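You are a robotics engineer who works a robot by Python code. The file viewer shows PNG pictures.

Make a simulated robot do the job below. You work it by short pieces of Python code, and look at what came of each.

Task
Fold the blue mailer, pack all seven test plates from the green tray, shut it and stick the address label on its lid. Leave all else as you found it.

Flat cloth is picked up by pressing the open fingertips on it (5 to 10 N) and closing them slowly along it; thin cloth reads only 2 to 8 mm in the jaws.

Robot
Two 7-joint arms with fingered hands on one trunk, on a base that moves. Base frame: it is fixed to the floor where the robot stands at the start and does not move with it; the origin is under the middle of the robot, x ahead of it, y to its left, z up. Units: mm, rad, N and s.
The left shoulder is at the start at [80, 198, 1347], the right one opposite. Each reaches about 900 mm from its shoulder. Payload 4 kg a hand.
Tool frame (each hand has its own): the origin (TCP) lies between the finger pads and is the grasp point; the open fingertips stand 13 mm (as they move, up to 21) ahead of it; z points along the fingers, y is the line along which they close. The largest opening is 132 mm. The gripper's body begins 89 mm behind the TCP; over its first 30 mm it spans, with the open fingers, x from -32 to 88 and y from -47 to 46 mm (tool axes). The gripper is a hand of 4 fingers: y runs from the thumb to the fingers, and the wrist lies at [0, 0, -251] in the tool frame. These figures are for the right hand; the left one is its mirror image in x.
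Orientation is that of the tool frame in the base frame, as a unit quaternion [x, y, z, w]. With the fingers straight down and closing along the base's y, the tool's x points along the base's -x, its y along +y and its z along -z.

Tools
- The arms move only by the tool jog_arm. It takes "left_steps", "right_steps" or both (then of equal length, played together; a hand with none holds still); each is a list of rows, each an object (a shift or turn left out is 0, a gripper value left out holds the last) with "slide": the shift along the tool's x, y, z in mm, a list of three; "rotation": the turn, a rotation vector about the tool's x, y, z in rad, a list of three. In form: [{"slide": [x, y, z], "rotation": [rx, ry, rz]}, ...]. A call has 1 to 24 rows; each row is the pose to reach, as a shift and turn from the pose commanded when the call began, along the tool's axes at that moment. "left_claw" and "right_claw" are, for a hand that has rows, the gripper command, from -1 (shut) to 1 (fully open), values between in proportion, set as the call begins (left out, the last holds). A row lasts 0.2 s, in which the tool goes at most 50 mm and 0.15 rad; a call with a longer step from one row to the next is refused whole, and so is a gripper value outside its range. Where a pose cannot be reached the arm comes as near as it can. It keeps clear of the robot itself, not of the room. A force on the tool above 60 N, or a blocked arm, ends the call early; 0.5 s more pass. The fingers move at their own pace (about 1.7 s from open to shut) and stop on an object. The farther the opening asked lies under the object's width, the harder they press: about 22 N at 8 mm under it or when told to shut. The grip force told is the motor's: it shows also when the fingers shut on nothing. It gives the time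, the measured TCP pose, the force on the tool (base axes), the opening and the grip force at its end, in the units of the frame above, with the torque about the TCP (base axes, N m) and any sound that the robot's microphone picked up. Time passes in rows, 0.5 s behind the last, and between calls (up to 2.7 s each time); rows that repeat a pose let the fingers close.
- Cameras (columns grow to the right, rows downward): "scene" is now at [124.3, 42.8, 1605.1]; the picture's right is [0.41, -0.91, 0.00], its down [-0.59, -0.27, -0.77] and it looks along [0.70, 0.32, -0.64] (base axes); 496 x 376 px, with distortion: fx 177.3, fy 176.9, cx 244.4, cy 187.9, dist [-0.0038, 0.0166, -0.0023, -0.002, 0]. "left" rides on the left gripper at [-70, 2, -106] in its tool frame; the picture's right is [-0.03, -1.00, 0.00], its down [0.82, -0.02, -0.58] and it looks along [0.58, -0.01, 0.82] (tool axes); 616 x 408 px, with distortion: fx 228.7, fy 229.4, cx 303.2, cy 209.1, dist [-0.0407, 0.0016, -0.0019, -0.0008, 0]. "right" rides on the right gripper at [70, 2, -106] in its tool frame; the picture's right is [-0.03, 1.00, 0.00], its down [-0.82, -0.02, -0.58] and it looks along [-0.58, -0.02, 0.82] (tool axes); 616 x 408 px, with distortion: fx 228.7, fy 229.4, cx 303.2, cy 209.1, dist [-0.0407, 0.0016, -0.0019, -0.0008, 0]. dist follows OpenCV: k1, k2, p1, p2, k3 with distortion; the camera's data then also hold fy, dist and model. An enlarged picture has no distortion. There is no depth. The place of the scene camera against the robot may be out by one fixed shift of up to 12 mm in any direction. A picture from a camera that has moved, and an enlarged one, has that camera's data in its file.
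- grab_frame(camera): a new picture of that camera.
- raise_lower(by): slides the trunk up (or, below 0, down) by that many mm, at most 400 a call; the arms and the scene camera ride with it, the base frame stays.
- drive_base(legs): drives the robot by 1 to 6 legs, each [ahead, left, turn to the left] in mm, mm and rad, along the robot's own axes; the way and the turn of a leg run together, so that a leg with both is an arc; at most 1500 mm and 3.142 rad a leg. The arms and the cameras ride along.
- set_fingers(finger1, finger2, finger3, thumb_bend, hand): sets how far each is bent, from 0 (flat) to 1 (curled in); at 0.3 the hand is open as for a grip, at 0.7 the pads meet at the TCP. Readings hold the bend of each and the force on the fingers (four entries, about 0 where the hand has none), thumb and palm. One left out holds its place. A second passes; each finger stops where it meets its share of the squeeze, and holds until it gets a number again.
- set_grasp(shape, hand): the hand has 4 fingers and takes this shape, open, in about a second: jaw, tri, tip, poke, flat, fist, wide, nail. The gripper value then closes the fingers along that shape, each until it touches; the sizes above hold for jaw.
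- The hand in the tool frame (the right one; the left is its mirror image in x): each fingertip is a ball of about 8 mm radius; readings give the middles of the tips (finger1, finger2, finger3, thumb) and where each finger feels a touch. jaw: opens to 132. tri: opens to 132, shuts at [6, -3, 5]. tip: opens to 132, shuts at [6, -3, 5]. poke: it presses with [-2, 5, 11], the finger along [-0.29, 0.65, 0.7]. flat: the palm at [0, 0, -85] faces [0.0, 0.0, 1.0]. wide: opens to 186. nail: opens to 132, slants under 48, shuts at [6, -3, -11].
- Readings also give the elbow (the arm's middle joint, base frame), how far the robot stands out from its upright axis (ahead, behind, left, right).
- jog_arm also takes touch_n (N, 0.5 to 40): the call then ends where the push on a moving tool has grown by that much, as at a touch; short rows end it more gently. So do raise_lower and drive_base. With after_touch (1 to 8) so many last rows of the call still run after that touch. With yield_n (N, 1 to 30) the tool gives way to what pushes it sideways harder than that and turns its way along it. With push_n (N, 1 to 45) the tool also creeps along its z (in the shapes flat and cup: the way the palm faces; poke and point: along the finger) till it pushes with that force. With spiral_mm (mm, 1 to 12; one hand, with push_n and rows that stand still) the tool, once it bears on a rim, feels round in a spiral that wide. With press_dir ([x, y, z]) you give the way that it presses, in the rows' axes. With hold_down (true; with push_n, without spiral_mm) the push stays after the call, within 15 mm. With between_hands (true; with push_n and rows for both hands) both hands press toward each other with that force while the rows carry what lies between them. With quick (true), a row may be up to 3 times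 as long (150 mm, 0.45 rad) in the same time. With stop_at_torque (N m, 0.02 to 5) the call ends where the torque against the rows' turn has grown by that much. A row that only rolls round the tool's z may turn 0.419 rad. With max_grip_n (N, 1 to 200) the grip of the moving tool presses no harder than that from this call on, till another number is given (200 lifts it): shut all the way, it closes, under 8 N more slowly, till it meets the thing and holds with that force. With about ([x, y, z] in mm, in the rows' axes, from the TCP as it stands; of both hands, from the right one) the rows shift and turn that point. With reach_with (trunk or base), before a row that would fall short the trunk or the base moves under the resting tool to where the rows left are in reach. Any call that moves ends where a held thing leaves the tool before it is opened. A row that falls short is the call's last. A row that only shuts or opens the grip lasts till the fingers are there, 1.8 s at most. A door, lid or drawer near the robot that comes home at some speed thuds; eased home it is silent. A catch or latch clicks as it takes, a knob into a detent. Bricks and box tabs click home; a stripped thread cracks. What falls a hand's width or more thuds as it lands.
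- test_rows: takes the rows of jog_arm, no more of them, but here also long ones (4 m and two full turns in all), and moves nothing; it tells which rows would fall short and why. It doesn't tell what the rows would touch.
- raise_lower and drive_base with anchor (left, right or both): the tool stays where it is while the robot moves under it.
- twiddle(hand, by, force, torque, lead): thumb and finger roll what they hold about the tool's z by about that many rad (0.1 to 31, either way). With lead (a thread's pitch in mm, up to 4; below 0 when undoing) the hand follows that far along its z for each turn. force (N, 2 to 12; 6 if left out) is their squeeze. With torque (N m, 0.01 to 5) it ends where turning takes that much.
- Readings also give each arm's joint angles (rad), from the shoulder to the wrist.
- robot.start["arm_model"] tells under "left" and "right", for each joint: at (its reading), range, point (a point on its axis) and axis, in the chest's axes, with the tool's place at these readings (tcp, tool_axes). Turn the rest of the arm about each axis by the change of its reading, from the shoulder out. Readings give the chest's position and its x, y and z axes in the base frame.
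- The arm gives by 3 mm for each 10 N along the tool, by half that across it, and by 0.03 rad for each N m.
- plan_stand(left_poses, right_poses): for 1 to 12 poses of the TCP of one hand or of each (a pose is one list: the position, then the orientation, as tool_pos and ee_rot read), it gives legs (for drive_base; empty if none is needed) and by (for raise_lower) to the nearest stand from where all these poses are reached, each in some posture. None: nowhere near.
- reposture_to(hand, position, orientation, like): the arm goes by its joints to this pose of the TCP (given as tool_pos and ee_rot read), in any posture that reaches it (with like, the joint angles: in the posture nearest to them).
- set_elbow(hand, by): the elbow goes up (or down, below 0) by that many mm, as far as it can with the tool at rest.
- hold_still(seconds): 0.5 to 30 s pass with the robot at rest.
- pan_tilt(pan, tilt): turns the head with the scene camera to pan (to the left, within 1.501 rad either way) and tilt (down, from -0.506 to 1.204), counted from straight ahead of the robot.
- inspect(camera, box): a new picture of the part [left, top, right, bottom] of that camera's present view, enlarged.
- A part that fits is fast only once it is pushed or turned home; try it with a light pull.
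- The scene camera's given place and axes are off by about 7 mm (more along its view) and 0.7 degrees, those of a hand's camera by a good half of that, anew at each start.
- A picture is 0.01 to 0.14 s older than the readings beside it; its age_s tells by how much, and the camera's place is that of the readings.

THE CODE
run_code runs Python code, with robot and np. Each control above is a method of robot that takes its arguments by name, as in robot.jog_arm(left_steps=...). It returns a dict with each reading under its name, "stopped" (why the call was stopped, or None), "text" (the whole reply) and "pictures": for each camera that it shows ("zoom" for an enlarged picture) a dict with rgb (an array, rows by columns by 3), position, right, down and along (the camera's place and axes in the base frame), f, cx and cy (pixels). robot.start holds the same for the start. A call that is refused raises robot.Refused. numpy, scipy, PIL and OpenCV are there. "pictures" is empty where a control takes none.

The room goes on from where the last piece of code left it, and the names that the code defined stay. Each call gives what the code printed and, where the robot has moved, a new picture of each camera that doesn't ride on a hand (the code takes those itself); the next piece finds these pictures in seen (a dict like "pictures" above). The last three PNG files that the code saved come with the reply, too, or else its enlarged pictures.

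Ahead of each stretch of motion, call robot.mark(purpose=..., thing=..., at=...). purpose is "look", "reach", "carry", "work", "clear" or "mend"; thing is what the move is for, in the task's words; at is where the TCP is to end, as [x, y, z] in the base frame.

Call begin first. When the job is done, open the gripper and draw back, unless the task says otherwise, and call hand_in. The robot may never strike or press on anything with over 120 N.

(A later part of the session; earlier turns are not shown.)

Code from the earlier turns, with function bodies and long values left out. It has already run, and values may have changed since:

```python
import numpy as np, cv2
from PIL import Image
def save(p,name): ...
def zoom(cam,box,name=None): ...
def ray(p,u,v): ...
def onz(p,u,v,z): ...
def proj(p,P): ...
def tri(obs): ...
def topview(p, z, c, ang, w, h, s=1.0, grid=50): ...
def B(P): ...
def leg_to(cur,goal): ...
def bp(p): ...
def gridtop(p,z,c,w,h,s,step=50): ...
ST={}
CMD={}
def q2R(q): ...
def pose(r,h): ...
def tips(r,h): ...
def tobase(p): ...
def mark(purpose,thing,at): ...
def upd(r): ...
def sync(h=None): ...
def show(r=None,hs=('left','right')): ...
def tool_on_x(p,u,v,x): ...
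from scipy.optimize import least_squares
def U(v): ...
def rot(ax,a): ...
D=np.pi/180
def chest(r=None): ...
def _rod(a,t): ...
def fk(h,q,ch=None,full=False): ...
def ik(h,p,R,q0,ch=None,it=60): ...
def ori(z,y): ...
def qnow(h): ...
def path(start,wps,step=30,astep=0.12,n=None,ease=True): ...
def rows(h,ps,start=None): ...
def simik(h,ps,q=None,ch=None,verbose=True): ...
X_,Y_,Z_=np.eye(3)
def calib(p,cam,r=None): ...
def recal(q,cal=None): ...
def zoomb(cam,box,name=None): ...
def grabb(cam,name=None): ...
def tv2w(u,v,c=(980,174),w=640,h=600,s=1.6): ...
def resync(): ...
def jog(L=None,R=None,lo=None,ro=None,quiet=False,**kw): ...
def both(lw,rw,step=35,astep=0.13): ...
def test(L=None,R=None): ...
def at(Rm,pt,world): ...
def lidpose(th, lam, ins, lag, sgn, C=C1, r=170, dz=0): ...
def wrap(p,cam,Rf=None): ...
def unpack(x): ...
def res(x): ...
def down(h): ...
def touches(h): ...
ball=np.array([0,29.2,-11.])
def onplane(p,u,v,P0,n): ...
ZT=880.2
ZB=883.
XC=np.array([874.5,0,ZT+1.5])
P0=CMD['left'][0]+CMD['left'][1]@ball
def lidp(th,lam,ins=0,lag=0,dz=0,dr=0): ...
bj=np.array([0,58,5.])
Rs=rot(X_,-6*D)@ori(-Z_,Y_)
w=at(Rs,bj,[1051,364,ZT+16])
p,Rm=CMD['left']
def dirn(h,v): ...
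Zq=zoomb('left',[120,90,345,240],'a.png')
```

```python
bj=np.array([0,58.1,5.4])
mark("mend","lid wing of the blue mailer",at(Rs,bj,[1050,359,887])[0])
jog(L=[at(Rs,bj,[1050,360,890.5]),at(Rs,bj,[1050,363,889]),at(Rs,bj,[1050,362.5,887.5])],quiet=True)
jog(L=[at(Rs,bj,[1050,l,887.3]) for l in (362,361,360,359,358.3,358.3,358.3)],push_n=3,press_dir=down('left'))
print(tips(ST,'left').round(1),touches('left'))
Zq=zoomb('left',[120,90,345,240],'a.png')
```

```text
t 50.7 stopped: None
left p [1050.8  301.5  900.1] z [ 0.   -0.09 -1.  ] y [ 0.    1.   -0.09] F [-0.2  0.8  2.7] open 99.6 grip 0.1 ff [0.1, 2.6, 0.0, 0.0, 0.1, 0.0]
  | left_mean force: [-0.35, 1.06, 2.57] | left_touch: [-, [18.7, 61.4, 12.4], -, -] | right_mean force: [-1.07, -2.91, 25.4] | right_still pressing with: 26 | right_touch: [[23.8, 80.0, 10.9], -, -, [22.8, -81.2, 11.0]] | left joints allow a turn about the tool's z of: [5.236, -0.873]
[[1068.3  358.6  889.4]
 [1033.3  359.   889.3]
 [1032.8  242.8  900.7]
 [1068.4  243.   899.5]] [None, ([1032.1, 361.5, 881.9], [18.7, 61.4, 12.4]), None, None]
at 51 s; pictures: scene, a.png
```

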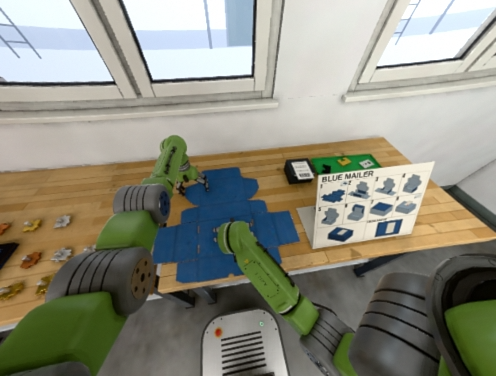

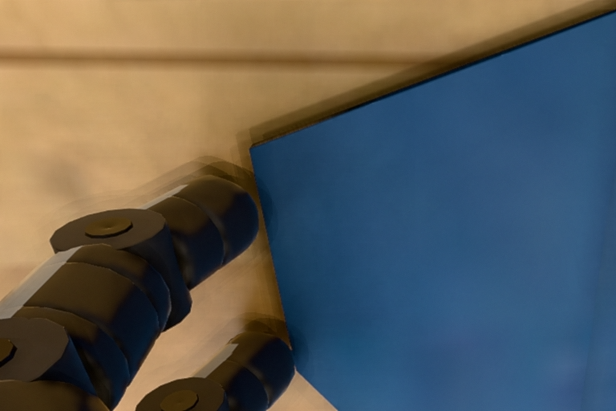

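```python
pR,RR=pose(ST,'right')
bj=np.array([0,48,5.])
Rs=rot(X_,-20*D)@ori(-Z_,Y_)
lw=[(CMD['left'][0]+[0,8,18],CMD['left'][1]),at(Rs,bj,[1051,439,ZT+30])]
rw=[(pR+[0,2,8],RR),(pR+[6,18,10],RR)]
mark("mend","blue mailer",rw[-1][0])
Lp,Rp=both(lw,rw,step=25)
jog(Lp,Rp,lo=80)
r=upd(robot.set_grasp(shape='wide',hand='right')); print(r['right_fingertips'],tips(r,'right').round(1))
grabb('right','a.png'); grabb('left','b.png')
```

```text
t 53.1 stopped: None
left p [1051.4  395.4  930.6] z [ 0.   -0.34 -0.94] y [ 0.    0.94 -0.34] F [ 0.7 -0.4  1.4] open 79.8 grip 0.1 ff [0.0, 0.1, 0.0, 0.0, 0.1, 0.1]
right p [801.2 163.9 905.7] z [ 0.49  0.   -0.87] y [-0.01  1.    0.  ] F [ 0.1 -0.4 -0.6] open 131.8 grip 0.1 ff [0.1, 0.1, 0.0, 0.0, 0.0, 0.1]
  | left joints allow a turn about the tool's z of: [5.061, -1.222] | right joints allow a turn about the tool's z of: [1.571, -4.712]
[[17.3, 100.8, -11.8], [-18.5, 101.4, -11.6], [-18.7, -101.7, -12.3], [18.2, -100.9, -14.8]] [[779.9 264.5 907.4]
 [811.3 265.3 924.7]
 [812.2  62.2 925.3]
 [778.8  62.8 909.5]]
at 54 s; pictures: scene, a.png, b.png
```

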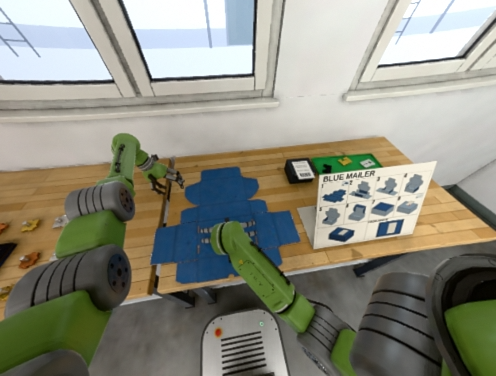

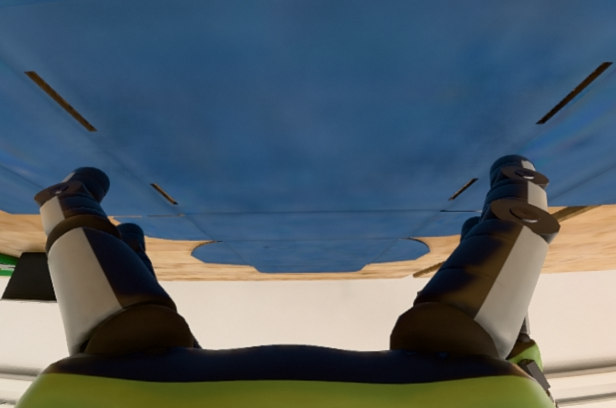

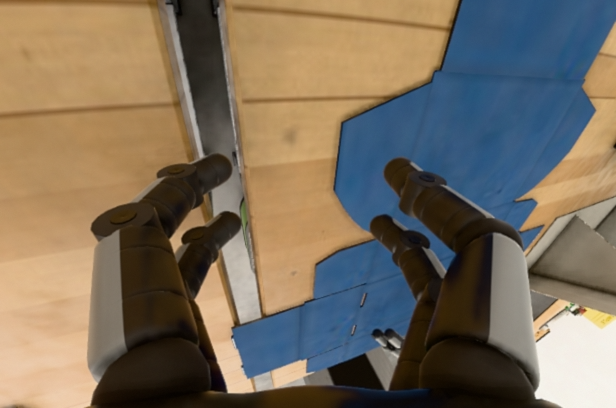

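```python
ZT=879.8; ZB=882.7
G=grabb('left')
for uv in [(226,20),(235,100),(243,190),(165,20),(178,100),(342,122),(335,187)]: print(uv,onz(G,*uv,ZT if uv[0]<300 else ZB).round(1))
p,Rm=CMD['right']
p1=p-[0,0,15]
mark("carry","blue mailer",p1+[0,72,0])
jog(R=[(p-[0,0,9],Rm),(p1,Rm)],quiet=True)
jog(R=[(p1,Rm)]*4+path((p1,Rm),[(p1+[0,72,0],Rm)],step=9)+[(p1+[0,72,0],Rm)],push_n=14,press_dir=down('right'),hold_down=True)
print(tips(ST,'right').round(1))
Zq=zoomb('left',[130,0,616,400],'a.png')
Image.fromarray(gridtop(Zq,ZB,(920,350),400,440,2.2)).save('b.png')
```

```text
(226, 20) [1134.1  424.2  879.8]
(235, 100) [1097.4  424.7  879.8]
(243, 190) [1038.3  427.4  879.8]
(165, 20) [1133.4  451.8  879.8]
(178, 100) [1098.9  454.6  879.8]
(342, 122) [1081.3  355.   882.7]
(335, 187) [1029.8  354.7  882.7]
t 58.0 stopped: None
right p [800.  234.8 886.8] z [ 0.49  0.01 -0.87] y [-0.01  1.    0.  ] F [-0.2 -1.4 13.2] open 185.4 grip 0.0 ff [4.4, 0.0, 0.0, 0.1, 8.7, 0.0]
  | right_still pressing with: 14 | right_touch: [[20.8, 102.4, -8.1], -, -, [22.1, -105.9, -8.1]] | right joints allow a turn about the tool's z of: [1.222, -4.887]
[[776.9 338.  889.6]
 [809.9 336.2 906.2]
 [811.  133.1 906.3]
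 [777.5 133.8 890.6]]
at 58 s; pictures: scene, a.png, b.png
```

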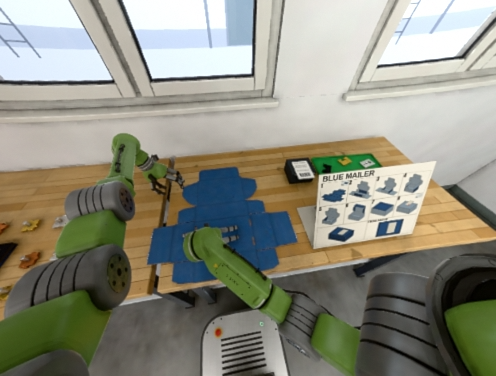

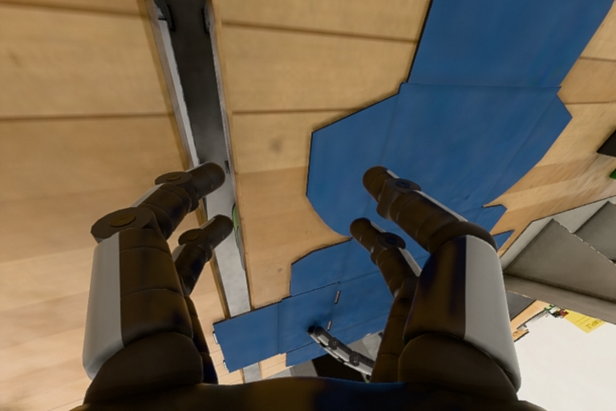

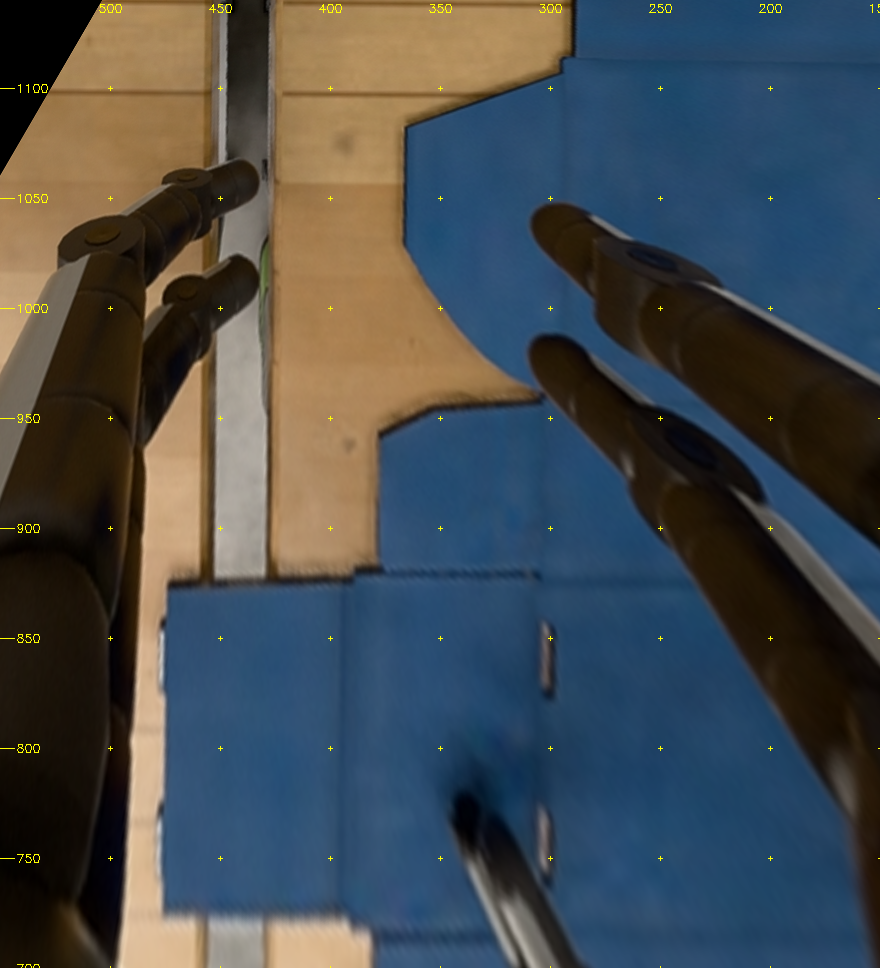

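```python
Zs=zoomb('scene',[145,160,305,290]); 
for uv in [(0,0)]: pass
im=gridtop(Zs,ZB,(880,170),640,520,1.6); Image.fromarray(im).save('a.png')
p,Rm=pose(ST,'right'); Rh=rot(Y_,-28*D)@ori(-Z_,Y_)
th=np.array([18,-101.3,-13.])
Rp_=rot(X_,3*D)@Rh
print((Rp_@np.array([[18,101,-12],th]).T).T)
w=[(p+[0,0,14],Rm),at(Rp_,th,[888,-21,ZT+24]),at(Rp_,th,[888,-21,ZT+10])]
test(R=path(CMD['right'],w+[at(Rp_,th,[888,50,ZT+8])]))
```

```text
[[ -21.52671542  100.74932851    7.42787508]
 [ -21.99618699 -101.31963628   -2.27795133]]
every row is in reach
right fingertips at the last pose, as now bent (base frame): [[700.0, 602.0, 895.0], [730.0, 614.0, 911.0], [815.0, 429.0, 900.0], [784.0, 417.0, 885.0]]
at 58 s; pictures: scene, a.png
```

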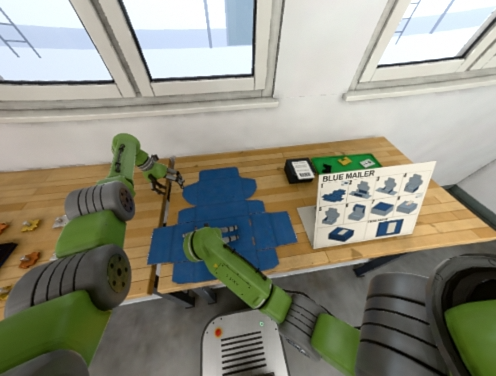

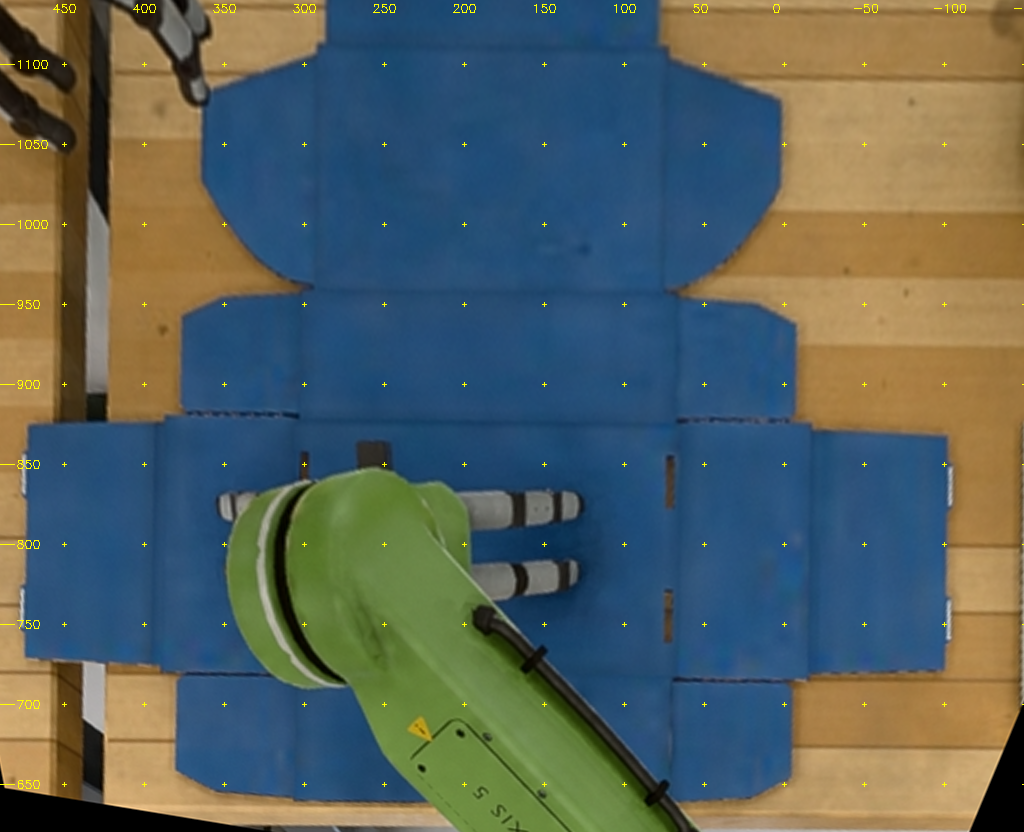

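```python
mark("carry","blue mailer",at(Rp_,th,[888,49,ZT+8])[0])
jog(R=path(CMD['right'],w,step=30),quiet=True)
a=at(Rp_,th,[888,-20,ZT+8]); b=at(Rp_,th,[888,49,ZT+8])
jog(R=[a]*3+path(a,[b],step=8)+[b],push_n=2.5,press_dir=down('right'))
print(tips(ST,'right').round(1),touches('right'))
Zq=zoomb('left',[130,0,616,400],'a.png')
Image.fromarray(gridtop(Zq,ZB,(920,350),400,440,2.2)).save('b.png')
```

```text
t 63.3 stopped: None
right p [909.4 150.1 888.4] z [ 0.47  0.04 -0.88] y [-0.    1.    0.04] F [ 0.8 -1.9  3.1] open 184.6 grip 0.0 ff [0.0, 0.0, 0.0, 0.1, 3.3, 0.0]
  | right_touch: [-, -, -, [23.2, -103.6, -9.2]] | right joints allow a turn about the tool's z of: [1.571, -4.712]
[[887.4 251.1 894.5]
 [920.2 250.6 911.6]
 [920.2  47.7 903.7]
 [886.6  49.  887.1]] [None, None, None, ([884.7, 46.7, 881.2], [23.2, -103.6, -9.2])]
at 63 s; pictures: scene, a.png, b.png
```

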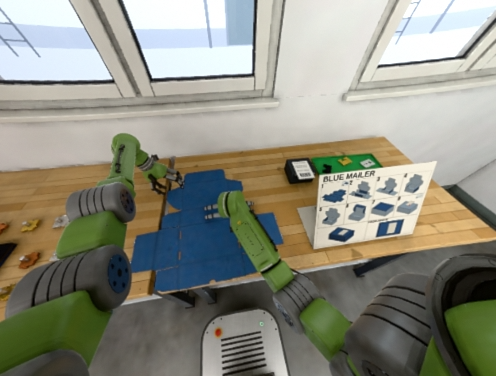

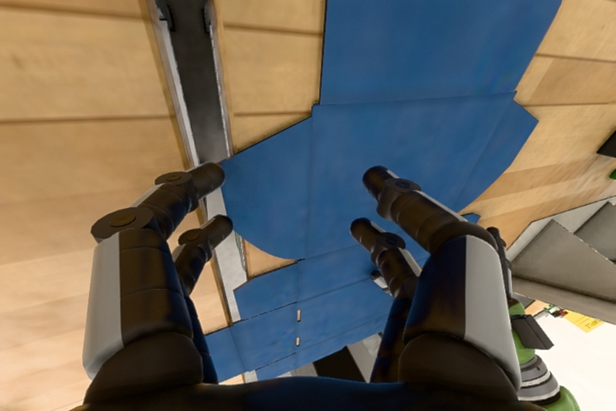

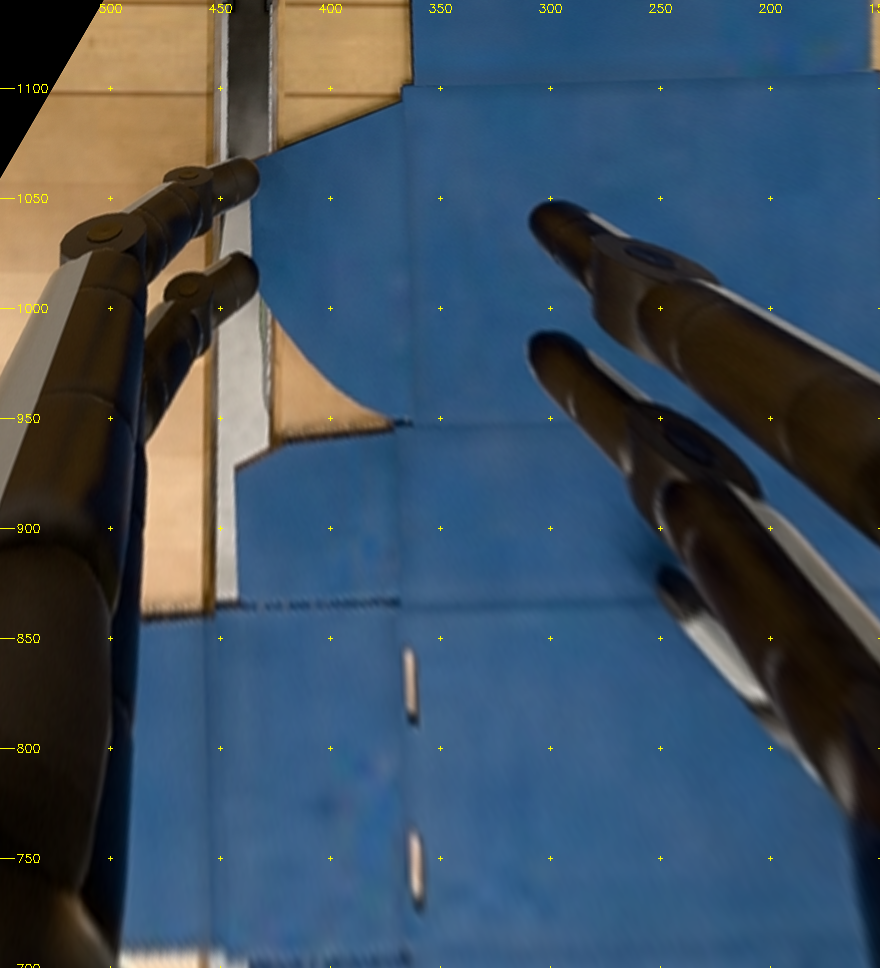

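```python
bj=np.array([0,48,5.3]); print(ST['left_fingertips'])
def lj(lam,P): return at(rot(X_,-lam*D)@ori(-Z_,Y_),bj,P)
lw=[lj(20,[1042,446,ZT+12]),lj(20,[1042,446,ZT+3]),lj(24,[1042,441,ZT+1]),lj(30,[1042,437.5,ZT-1])]
p,Rm=CMD['right']
mid=np.array([18,0,-12.5])
rw=[(p+[-3,-4,16],Rm),at(Rh,mid,[778,238,ZB+22]),at(Rh,mid,[778,238,ZB+11])]
Lp=path(CMD['left'],lw[:1],n=3)+path(lw[0],lw[1:2],n=3,ease=False)+path(lw[1],lw[2:],n=4,ease=False)
Rp=path(CMD['right'],rw,n=10)
mark("reach","lid wing of the blue mailer",lw[-1][0])
jog(Lp,Rp)
print(tips(ST,'left').round(1),touches('left'))
p,Rm=CMD['right']
jog(R=[(p-[0,0,3],Rm)]*4,push_n=22,press_dir=down('right'),hold_down=True)
Zq=zoomb('left',[130,0,616,400],'a.png')
Image.fromarray(gridtop(Zq,ZB,(920,350),400,440,2.2)).save('b.png')
```

```text
[[-17.3, 47.6, 6.4], [18.3, 47.4, 6.6], [18.5, -47.0, 4.7], [-17.7, -47.8, 5.7]]
t 65.7 stopped: None
left p [1043.5  398.9  906.6] z [ 0.   -0.43 -0.9 ] y [ 0.    0.9  -0.43] F [-0.1 -1.6  4.6] open 79.4 grip 0.1 ff [3.0, 2.8, 0.0, 0.1, 0.0, 0.0]
right p [799.1 237.3 890.6] z [ 0.48  0.   -0.88] y [0. 1. 0.] F [ 0.  -0.4 -0.4] open 185.5 grip 0.0 ff [0.0, 0.1, 0.1, 0.1, 0.0, 0.0]
  | left_touch: [[-17.8, 56.9, 1.3], [17.5, 58.4, 0.2], -, -] | left hand out of reach, approached as far as the arm can: row 10 (row 10: the arm is stretched; short by 3.0 mm and 0.07 rad) | left joints allow a turn about the tool's z of: [4.887, -1.222] | right joints allow a turn about the tool's z of: [1.396, -4.887]
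[[1061.4  439.4  881.3]
 [1025.4  440.1  881.4]
 [1024.7  354.5  922.6]
 [1060.9  353.2  922.2]] [([1061.5, 449.6, 880.9], [-17.8, 56.9, 1.3]), ([1026.2, 451.5, 881.1], [17.5, 58.4, 0.2]), None, None]
t 67.0 stopped: None
right p [800.  237.1 885.3] z [ 0.47  0.   -0.88] y [0. 1. 0.] F [-1.7 -4.1 24.3] open 186.1 grip 0.1 ff [10.7, 0.1, 0.0, 0.0, 13.1, 0.0]
  | left_mean force: [2.22, -1.22, 3.89] | left_touch: [[-18.0, 57.7, 1.8], [18.5, 60.6, 0.2], -, -] | right_mean force: [-0.07, -3.3, 19.11] | right_still pressing with: 22 | right_touch: [[20.9, 102.3, -7.7], -, -, [22.2, -107.2, -9.6]] | right joints allow a turn about the tool's z of: [1.222, -4.887]
at 67 s; pictures: scene, a.png, b.png
```

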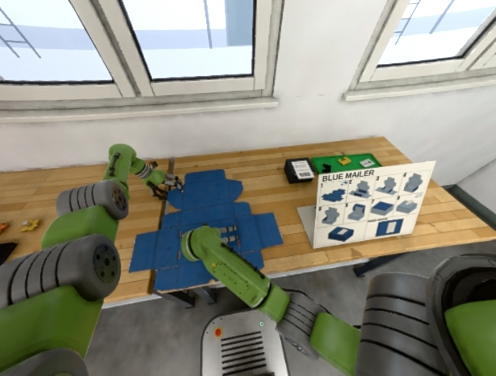

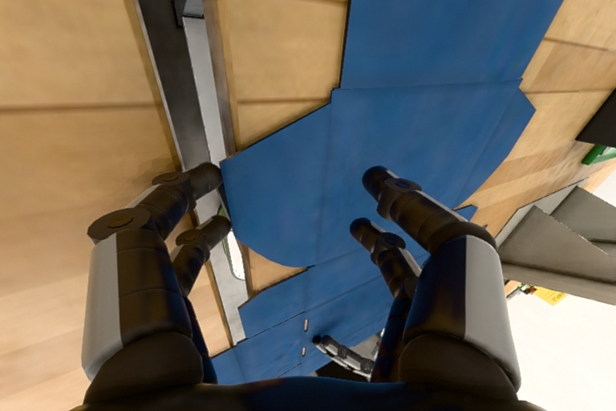

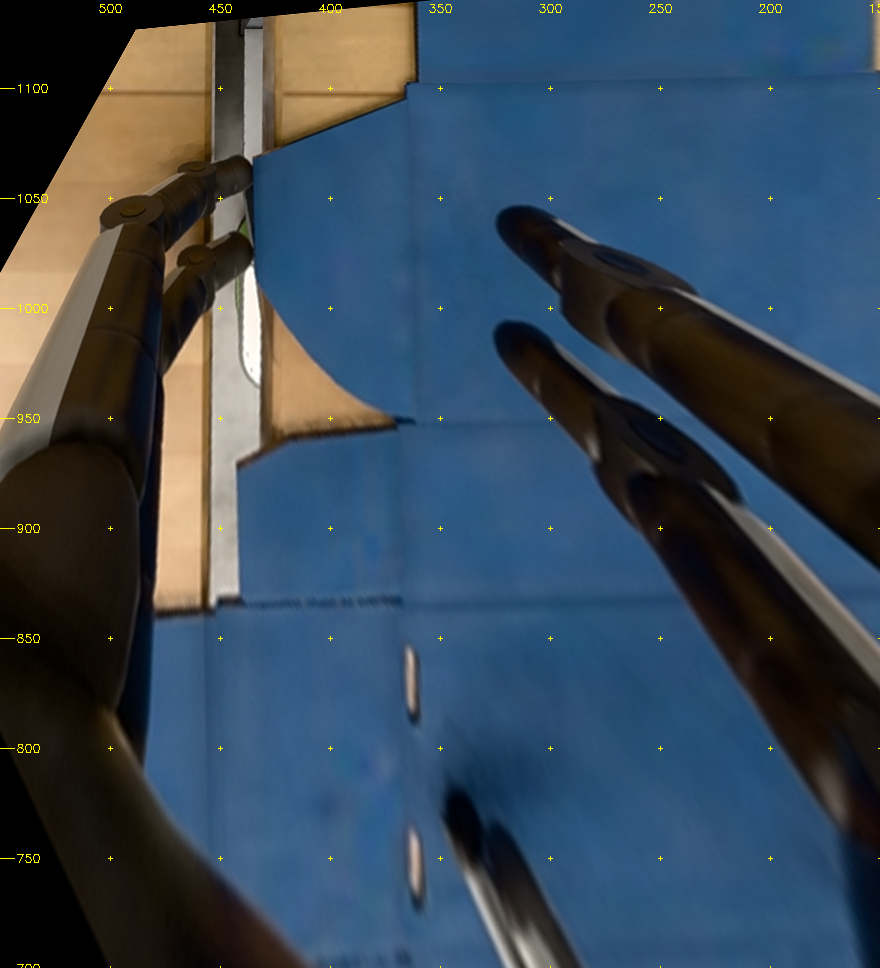

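```python
sync('left')
bj=np.array([0,47.6,5.8])
lw=[lj(22,[1043,439.5,ZT+0.5]),lj(20,[1043,439,ZT-2]),lj(20,[1043,437.5,ZT-6]),lj(20,[1043,436,ZT-10]),lj(20,[1043,434.6,ZT-14])]
test(lw)
mark("work","back wall and lid of the blue mailer",lw[-1][0]+[0,0,25])
jog(L=lw+[lw[-1]])
print(tips(ST,'left').round(1),touches('left'))
Zq=zoomb('left',[130,90,400,270],'a.png')
```

```text
every row is in reach
left fingertips at the last pose, as now bent (base frame): [[779.0, 840.0, 865.0], [747.0, 825.0, 865.0], [785.0, 743.0, 898.0], [818.0, 757.0, 898.0]]
t 68.7 stopped: None
left p [1041.9  390.   894.3] z [ 0.   -0.32 -0.95] y [-0.    0.95 -0.32] F [-3.6 -2.2 14.1] open 79.5 grip 0.1 ff [7.6, 7.2, 0.1, 0.0, 0.0, 0.0]
  | left_touch: [[-17.8, 61.8, -7.8], [18.7, 62.1, -6.7], -, -] | right_still pressing with: 22 | right_touch: [[20.4, 102.5, -7.9], -, -, [23.1, -106.9, -9.8]] | left joints allow a turn about the tool's z of: [4.887, -1.222]
[[1059.6  433.1  873.7]
 [1023.9  432.9  874.5]
 [1023.6  343.9  905. ]
 [1059.9  343.   904.4]] [([1059.4, 451.1, 881.7], [-17.8, 61.8, -7.8]), ([1022.9, 450.8, 880.5], [18.7, 62.1, -6.7]), None, None]
at 69 s; pictures: scene, a.png
```

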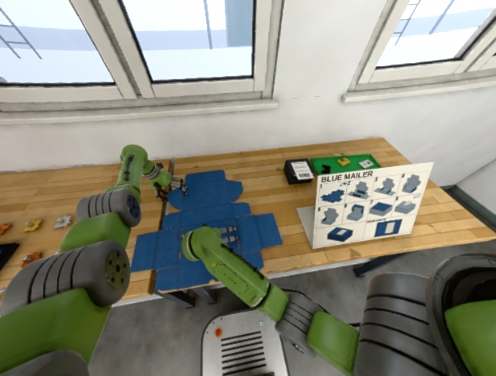

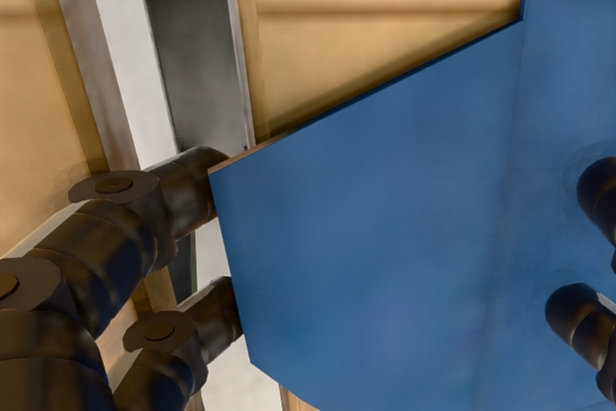

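```python
def lj2(lam,pitch,P): return at(rot(Y_,-pitch*D)@rot(X_,-lam*D)@ori(-Z_,Y_),bj,P)
lw=[lj2(19,0,[1042,433.2,ZT-3]),lj2(21,1,[1042,432,ZT+5]),lj2(27,4,[1041,428,ZT+14]),lj2(34,7,[1040,423,ZT+23]),lj2(40,10,[1038,418,ZT+32])]
test(lw)
jog(L=lw+[lw[-1]]*3)
print(tips(ST,'left').round(1),touches('left'))
grabb('left','a.png'); grabb('right','b.png'); zoomb('scene',[125,150,295,290],'c.png')
```

```text
every row is in reach
left fingertips at the last pose, as now bent (base frame): [[782.0, 824.0, 912.0], [750.0, 809.0, 906.0], [771.0, 740.0, 966.0], [803.0, 753.0, 972.0]]
t 71.5 stopped: None
left p [1030.5  388.4  941.5] z [ 0.14 -0.65 -0.75] y [ 0.1   0.76 -0.64] F [ 1.1  0.8 -0.4] open 80.5 grip 0.0 ff [0.8, 0.4, 0.1, 0.1, 0.0, 0.1]
  | left_mean force: [-0.32, 0.82, -0.83] | left_touch: [[-19.2, 47.4, -9.2], -, -, -] | right_mean force: [-0.02, -2.75, 20.38] | right_still pressing with: 22 | right_touch: [[20.7, 101.8, -7.8], -, -, [20.9, -107.0, -10.1]] | left joints allow a turn about the tool's z of: [4.887, -1.222]
[[1053.9  420.8  909.8]
 [1018.3  421.1  904.9]
 [1008.2  349.3  964.9]
 [1043.9  348.5  970.7]] [([1053.0, 430.7, 921.4], [-19.2, 47.4, -9.2]), None, None, None]
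at 72 s; pictures: scene, a.png, b.png, c.png
```

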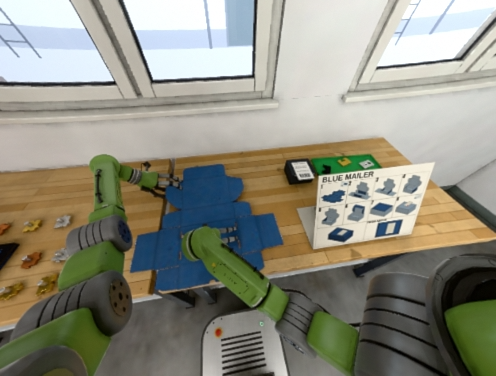

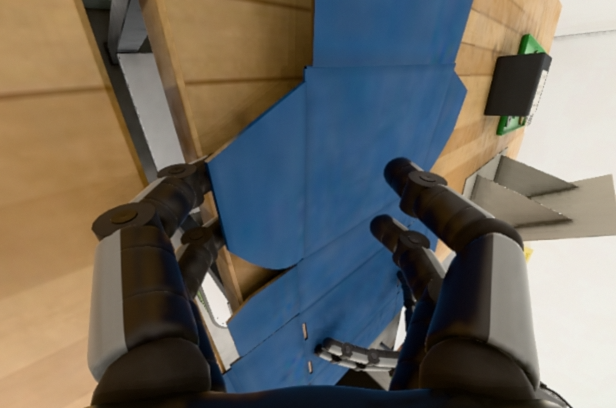

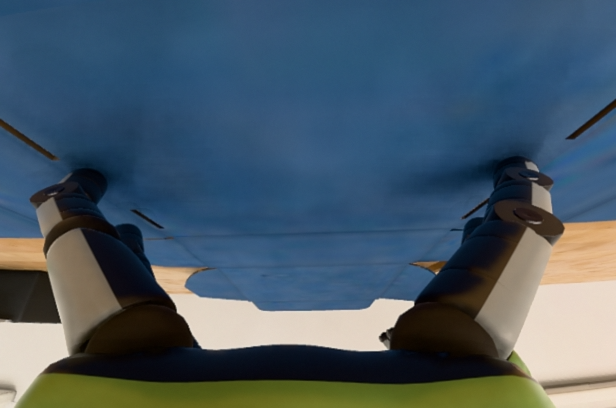

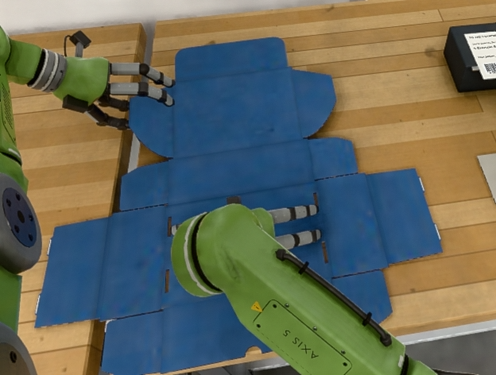

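```python
HZ=1.5
def mir(P,s): return [(x,s*y) for x,y in P]
PAN={'base':(None,None,None,[(-79.5,-120),(79.5,-120),(79.5,120),(-79.5,120)]),
 'F':('base',(-79.5,0),(0,1,0),[(-79.5,-118),(-159.8,-117.5),(-159.8,-11),(-149,0),(-159.8,11),(-159.8,117.5),(-79.5,118)]),
 'B':('base',(79.5,0),(0,-1,0),[(79.5,-118),(160.5,-118),(160.5,118),(79.5,118)]),
 'lid':('B',(160.5,0),(0,-1,0),[(160.5,-108.5),(315.5,-108.5),(315.5,108.5),(160.5,108.5)]),
 'tuck':('lid',(315.5,0),(0,-1,0),[(315.5,-104),(376,-104),(386,-100),(390,-90),(390,90),(386,100),(376,104),(315.5,104)])}
for sd,sg in (('L',1),('R',-1)):
    PAN['w'+sd]=('lid',(0,sg*108.5),(sg,0,0),mir([(163,108.5),(168,122),(180,141),(201,162),(228,180.3),(282,180.3),(308,108.5)],sg))
    PAN['ff'+sd]=('F',(0,sg*118.5),(sg,0,0),mir([(-82.5,118.5),(-82.5,191.5),(-141.5,191.5),(-154.3,167),(-158,118.5)],sg))
    PAN['bf'+sd]=('B',(0,sg*118.5),(sg,0,0),mir([(82.5,118.5),(82.5,191.5),(141.5,191.5),(154.3,167),(158,118.5)],sg))
    PAN['o'+sd]=('base',(0,sg*120),(sg,0,0),mir([(-79.5,120),(79.5,120),(79.5,201.5),(-79.5,201.5)],sg))
    PAN['s'+sd]=('o'+sd,(0,sg*201.5),(sg,0,0),mir([(-76.5,201.5),(76.5,201.5),(76.5,208),(-76.5,208)],sg))
    PAN['i'+sd]=('s'+sd,(0,sg*208),(sg,0,0),mir([(-76.5,208),(76.5,208),(73.6,286.5),(-73.6,286.5)],sg))
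BOX=dict(cx=790.,cy=246.,yaw=1.,dz=0.,pitch=0.,roll=0.,**{k:0. for k in PAN if k!='base'})
def PT_(m,k):
    if k=='base': return rot(Z_,m['yaw']*D)@rot(Y_,m['pitch']*D)@rot(X_,m['roll']*D),np.array([m['cx'],m['cy'],ZT+m['dz']])
    par,o,ax,_=PAN[k]; R,t=PT_(m,par); Rk=rot(ax,m[k]*D); o=np.array([o[0],o[1],HZ])
    return R@Rk,t+R@(o-Rk@o)
def W(m,k,x,y,z=3.):
    R,t=PT_(m,k); return t+R@np.array([x,y,z])
def overlay(p,m,name=None,sc=2,z=3.,only=None):
    im=cv2.resize(p['rgb'],None,fx=sc,fy=sc,interpolation=cv2.INTER_CUBIC)
    for k in (only or PAN):
        P=[W(m,k,x,y,z) for x,y in PAN[k][3]]; P.append(P[0])
        P=np.concatenate([np.linspace(a,b,8) for a,b in zip(P[:-1],P[1:])])
        rel=P-p['position']; ok=(rel@p['along'])>0.45*np.linalg.norm(rel,axis=1)
        uv=(proj(p,P)+0.5)*sc-0.5
        for i in range(len(P)-1):
            if ok[i] and ok[i+1]: cv2.line(im,tuple((uv[i]*16).round().astype(int).tolist()),tuple((uv[i+1]*16).round().astype(int).tolist()),(255,255,0),1,cv2.LINE_AA,4)
    if name: Image.fromarray(im).save(name)
    return im
def fit(m,obs,free,prior=None):
    def mk(x): return {**m,**dict(zip(free,x))}
    def res(x):
        mm=mk(x); o=[]
        for ob in obs:
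            p,k,xy,uv=ob; o+=list(proj(p,W(mm,k,*xy))[0]-uv)
        o+=[(mm[k]-m[k])/(prior or {}).get(k,30.) for k in free]
        return np.array(o)
    s=least_squares(res,[m[k] for k in free],loss='soft_l1',f_scale=2)
    print({k:round(float(v),1) for k,v in zip(free,s.x)},'res',s.fun[:2*len(obs)].round(0).astype(int).tolist()); return mk(s.x)
Gl=grabb('left'); Gr=grabb('right'); Zs=zoomb('scene',[125,150,295,290])
obs=[(Gl,'wL',(282,180.3),(207,159)),(Gl,'wL',(228,180.3),(227,248)),(Gl,'lid',(315.5,108.5),(305,67)),(Gl,'lid',(315.5,-108.5),(455,65)),(Gl,'bfL',(141.5,191.5),(228,321)),(Gl,'base',(57.4,114.2),(304,324)),(Gl,'base',(25.7,114.2),(306,339)),
(Gr,'base',(25.7,-114.2),(134,211)),(Gr,'base',(57.4,-114.2),(163,228)),(Gr,'base',(25.7,114.2),(488,200)),(Gr,'base',(57.4,114.2),(464,218)),(Gr,'base',(-25.7,114.2),(571,137)),(Gr,'base',(-25.7,-114.2),(53,157)),(Gr,'lid',(315.5,-108.5),(250,301)),(Gr,'lid',(315.5,108.5),(377,298)),(Gr,'wR',(228,-180.3),(185,287)),
(Zs,'iL',(73.6,286.5),(55,227)),(Zs,'iL',(-73.6,286.5),(35,327)),(Zs,'iR',(73.6,-286.5),(415,168)),(Zs,'iR',(-73.6,-286.5),(441,252)),(Zs,'wR',(282,-180.3),(331,76)),(Zs,'lid',(315.5,-108.5),(291,68)),(Zs,'bfR',(141.5,-191.5),(355,147)),(Zs,'tuck',(386,-100),(283,40)),(Zs,'tuck',(386,100),(177,52))]
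BOX=fit(BOX,obs,['cx','cy','yaw','B','lid','wL','wR','tuck'])
overlay(Gl,BOX,'a.png'); overlay(Gr,BOX,'b.png'); overlay(Zs,BOX,'c.png');
```

```text
{'cx': 789.3, 'cy': 246.4, 'yaw': 1.2, 'B': 3.9, 'lid': 5.7, 'wL': 10.9, 'wR': 2.9, 'tuck': -4.1} res [0, 1, 1, -1, 1, -1, -1, -2, -2, 0, 0, 0, 0, 1, -1, -3, -1, -1, 4, -4, -1, -1, -1, 0, 4, 0, -1, -1, 0, 0, -1, 0, 0, 0, 0, 1, 0, 0, 2, 1, 0, -1, 0, -1, -4, -5, -1, -1, 1, 0]
at 72 s; pictures: a.png, b.png, c.png
```

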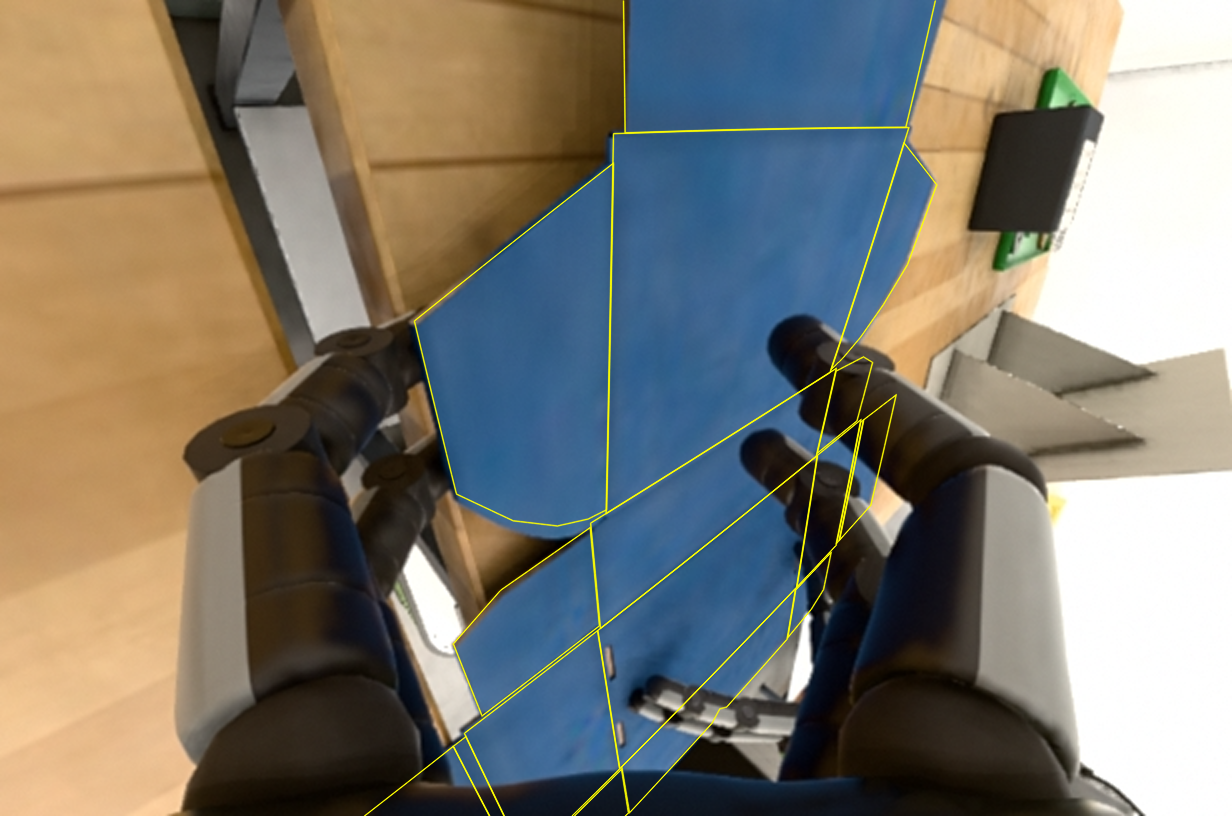

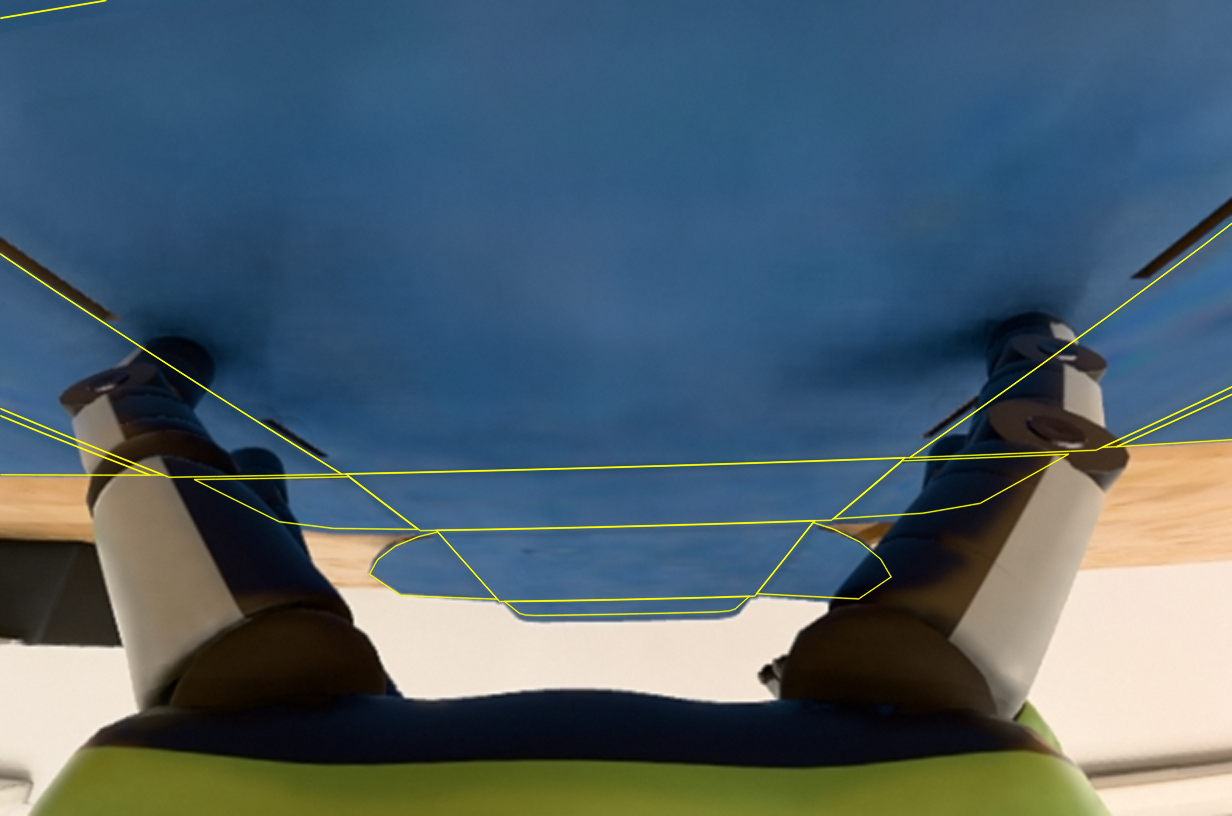

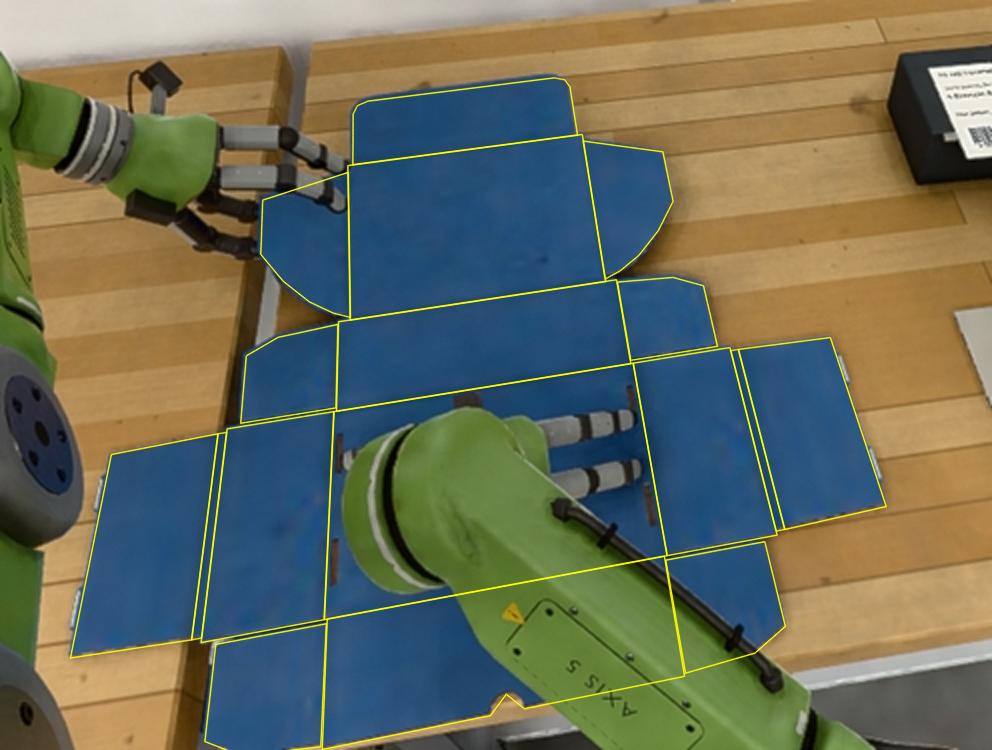

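```python
bn=np.array([0,30,-11.])
def backp(th,lam,y,off,r,lag=0,psi=0,b=bn,m=None):
    m=m or BOX; Rb,tb=PT_(m,'base')
    Rh=Rb@rot(Y_,-(th-lag)*D)@rot(Z_,psi*D)@rot(X_,-lam*D)@ori(-Z_,Y_)
    P=tb+Rb@(np.array([79.5,0,HZ])+rot(Y_,-th*D)@np.array([r,y,off]))
    return at(Rh,b,P)
A_=[backp(12,48,167,-1,171,psi=8,b=bj),backp(16,55,165,-4,168,psi=15,b=bj)]
B_=[backp(21,59,158,-1,160,psi=18),backp(26,63,140,-7,150,psi=20),backp(31,65,123,-9.5,143,lag=2,psi=20)]
C_=[backp(t,65,123,-9.5,143,lag=2+(t-31)*0.18,psi=20-(t-31)*0.2) for t in range(38,106,7)]+[backp(105,65,123,-9.5,143,lag=15,psi=5)]
Ap=path(CMD['left'],A_,step=12,n=4,ease=False); Bp=path(A_[-1],B_,step=12,n=7,ease=False); Cp=path(B_[-1],C_,step=14,astep=0.09)
Q=simik('left',Ap+Bp+Cp); print(Q[::3].round(2))
test(Ap+Bp); test(Ap[-1:]+Bp[-1:]+Cp)
print([ (p[0]).round() for p in (Ap+Bp)])
```

```text
left 26 worst 0.1 mm 0.000 rad @9 q_end [ 0.66 -0.27  0.51  1.42  2.43 -2.18  0.91]
[[ 0.35  0.71  0.35  0.54  1.47 -2.02  1.94]
 [ 0.43  0.47  0.46  0.7   1.68 -1.92  1.94]
 [ 0.45  0.32  0.45  0.81  1.8  -1.81  1.77]
 [ 0.44  0.23  0.47  0.89  1.88 -1.78  1.69]
 [ 0.45  0.14  0.5   0.98  1.95 -1.81  1.61]
 [ 0.49  0.03  0.53  1.12  2.06 -1.88  1.47]
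 [ 0.53 -0.08  0.55  1.24  2.18 -1.95  1.31]
 [ 0.59 -0.18  0.55  1.34  2.29 -2.05  1.14]
 [ 0.65 -0.26  0.52  1.41  2.41 -2.16  0.95]]
every row is in reach
left fingertips at the last pose, as now bent (base frame): [[773.0, 766.0, 938.0], [751.0, 743.0, 922.0], [741.0, 697.0, 1003.0], [763.0, 720.0, 1020.0]]
every row is in reach
left fingertips at the last pose, as now bent (base frame): [[631.0, 691.0, 1042.0], [631.0, 689.0, 1006.0], [573.0, 616.0, 1010.0], [571.0, 618.0, 1046.0]]
[array([1030.,  390.,  948.]), array([1029.,  391.,  954.]), array([1026.,  393.,  960.]), array([1022.,  394.,  966.]), array([1018.,  389.,  962.]), array([1014.,  383.,  960.]), array([1009.,  377.,  961.]), array([1004.,  371.,  963.]), array([999., 365., 965.]), array([994., 359., 968.]), array([990., 352., 970.])]
at 72 s; pictures: scene
```

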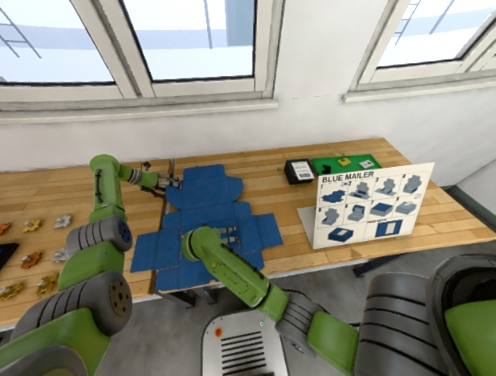

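```python
mark("work","back wall and lid of the blue mailer",Cp[-1][0])
jog(L=Ap,quiet=True)
jog(L=Bp,lo=44)
print(tips(ST,'left').round(1),touches('left'),ST['left_fingertips'])
Gl=grabb('left'); Gr=grabb('right'); Zs=zoomb('scene',[125,140,295,280])
m={**BOX,'B':31,'lid':0,'wL':2,'wR':0,'tuck':0}
overlay(Gl,m,'a.png'); overlay(Gr,m,'b.png'); overlay(Zs,m,'c.png');
```

```text
t 74.7 stopped: None
left p [991.7 350.8 970.8] z [ 0.5  -0.84 -0.21] y [ 0.3   0.4  -0.87] F [ 0.8  1.3 -1.8] open 43.6 grip 0.1 ff [0.3, 2.8, 0.0, 0.1, 0.1, 0.0]
  | left_touch: [-, [18.8, 29.9, -20.5], -, -] | right_still pressing with: 22 | right_touch: [[21.6, 102.2, -8.7], -, -, [23.0, -107.3, -9.7]] | left joints allow a turn about the tool's z of: [4.712, -1.396]
[[1009.9  381.2  954. ]
 [ 980.   374.2  935.4]
 [ 962.7  341.6  989.9]
 [ 992.3  354.1 1007.1]] [None, ([975.2, 373.1, 940.8], [18.8, 29.9, -20.5]), None, None] [[-18.3, 32.2, -12.9], [17.0, 36.4, -17.9], [18.2, -29.0, -10.8], [-18.2, -29.9, -10.2]]
at 75 s; pictures: scene, a.png, b.png, c.png
```

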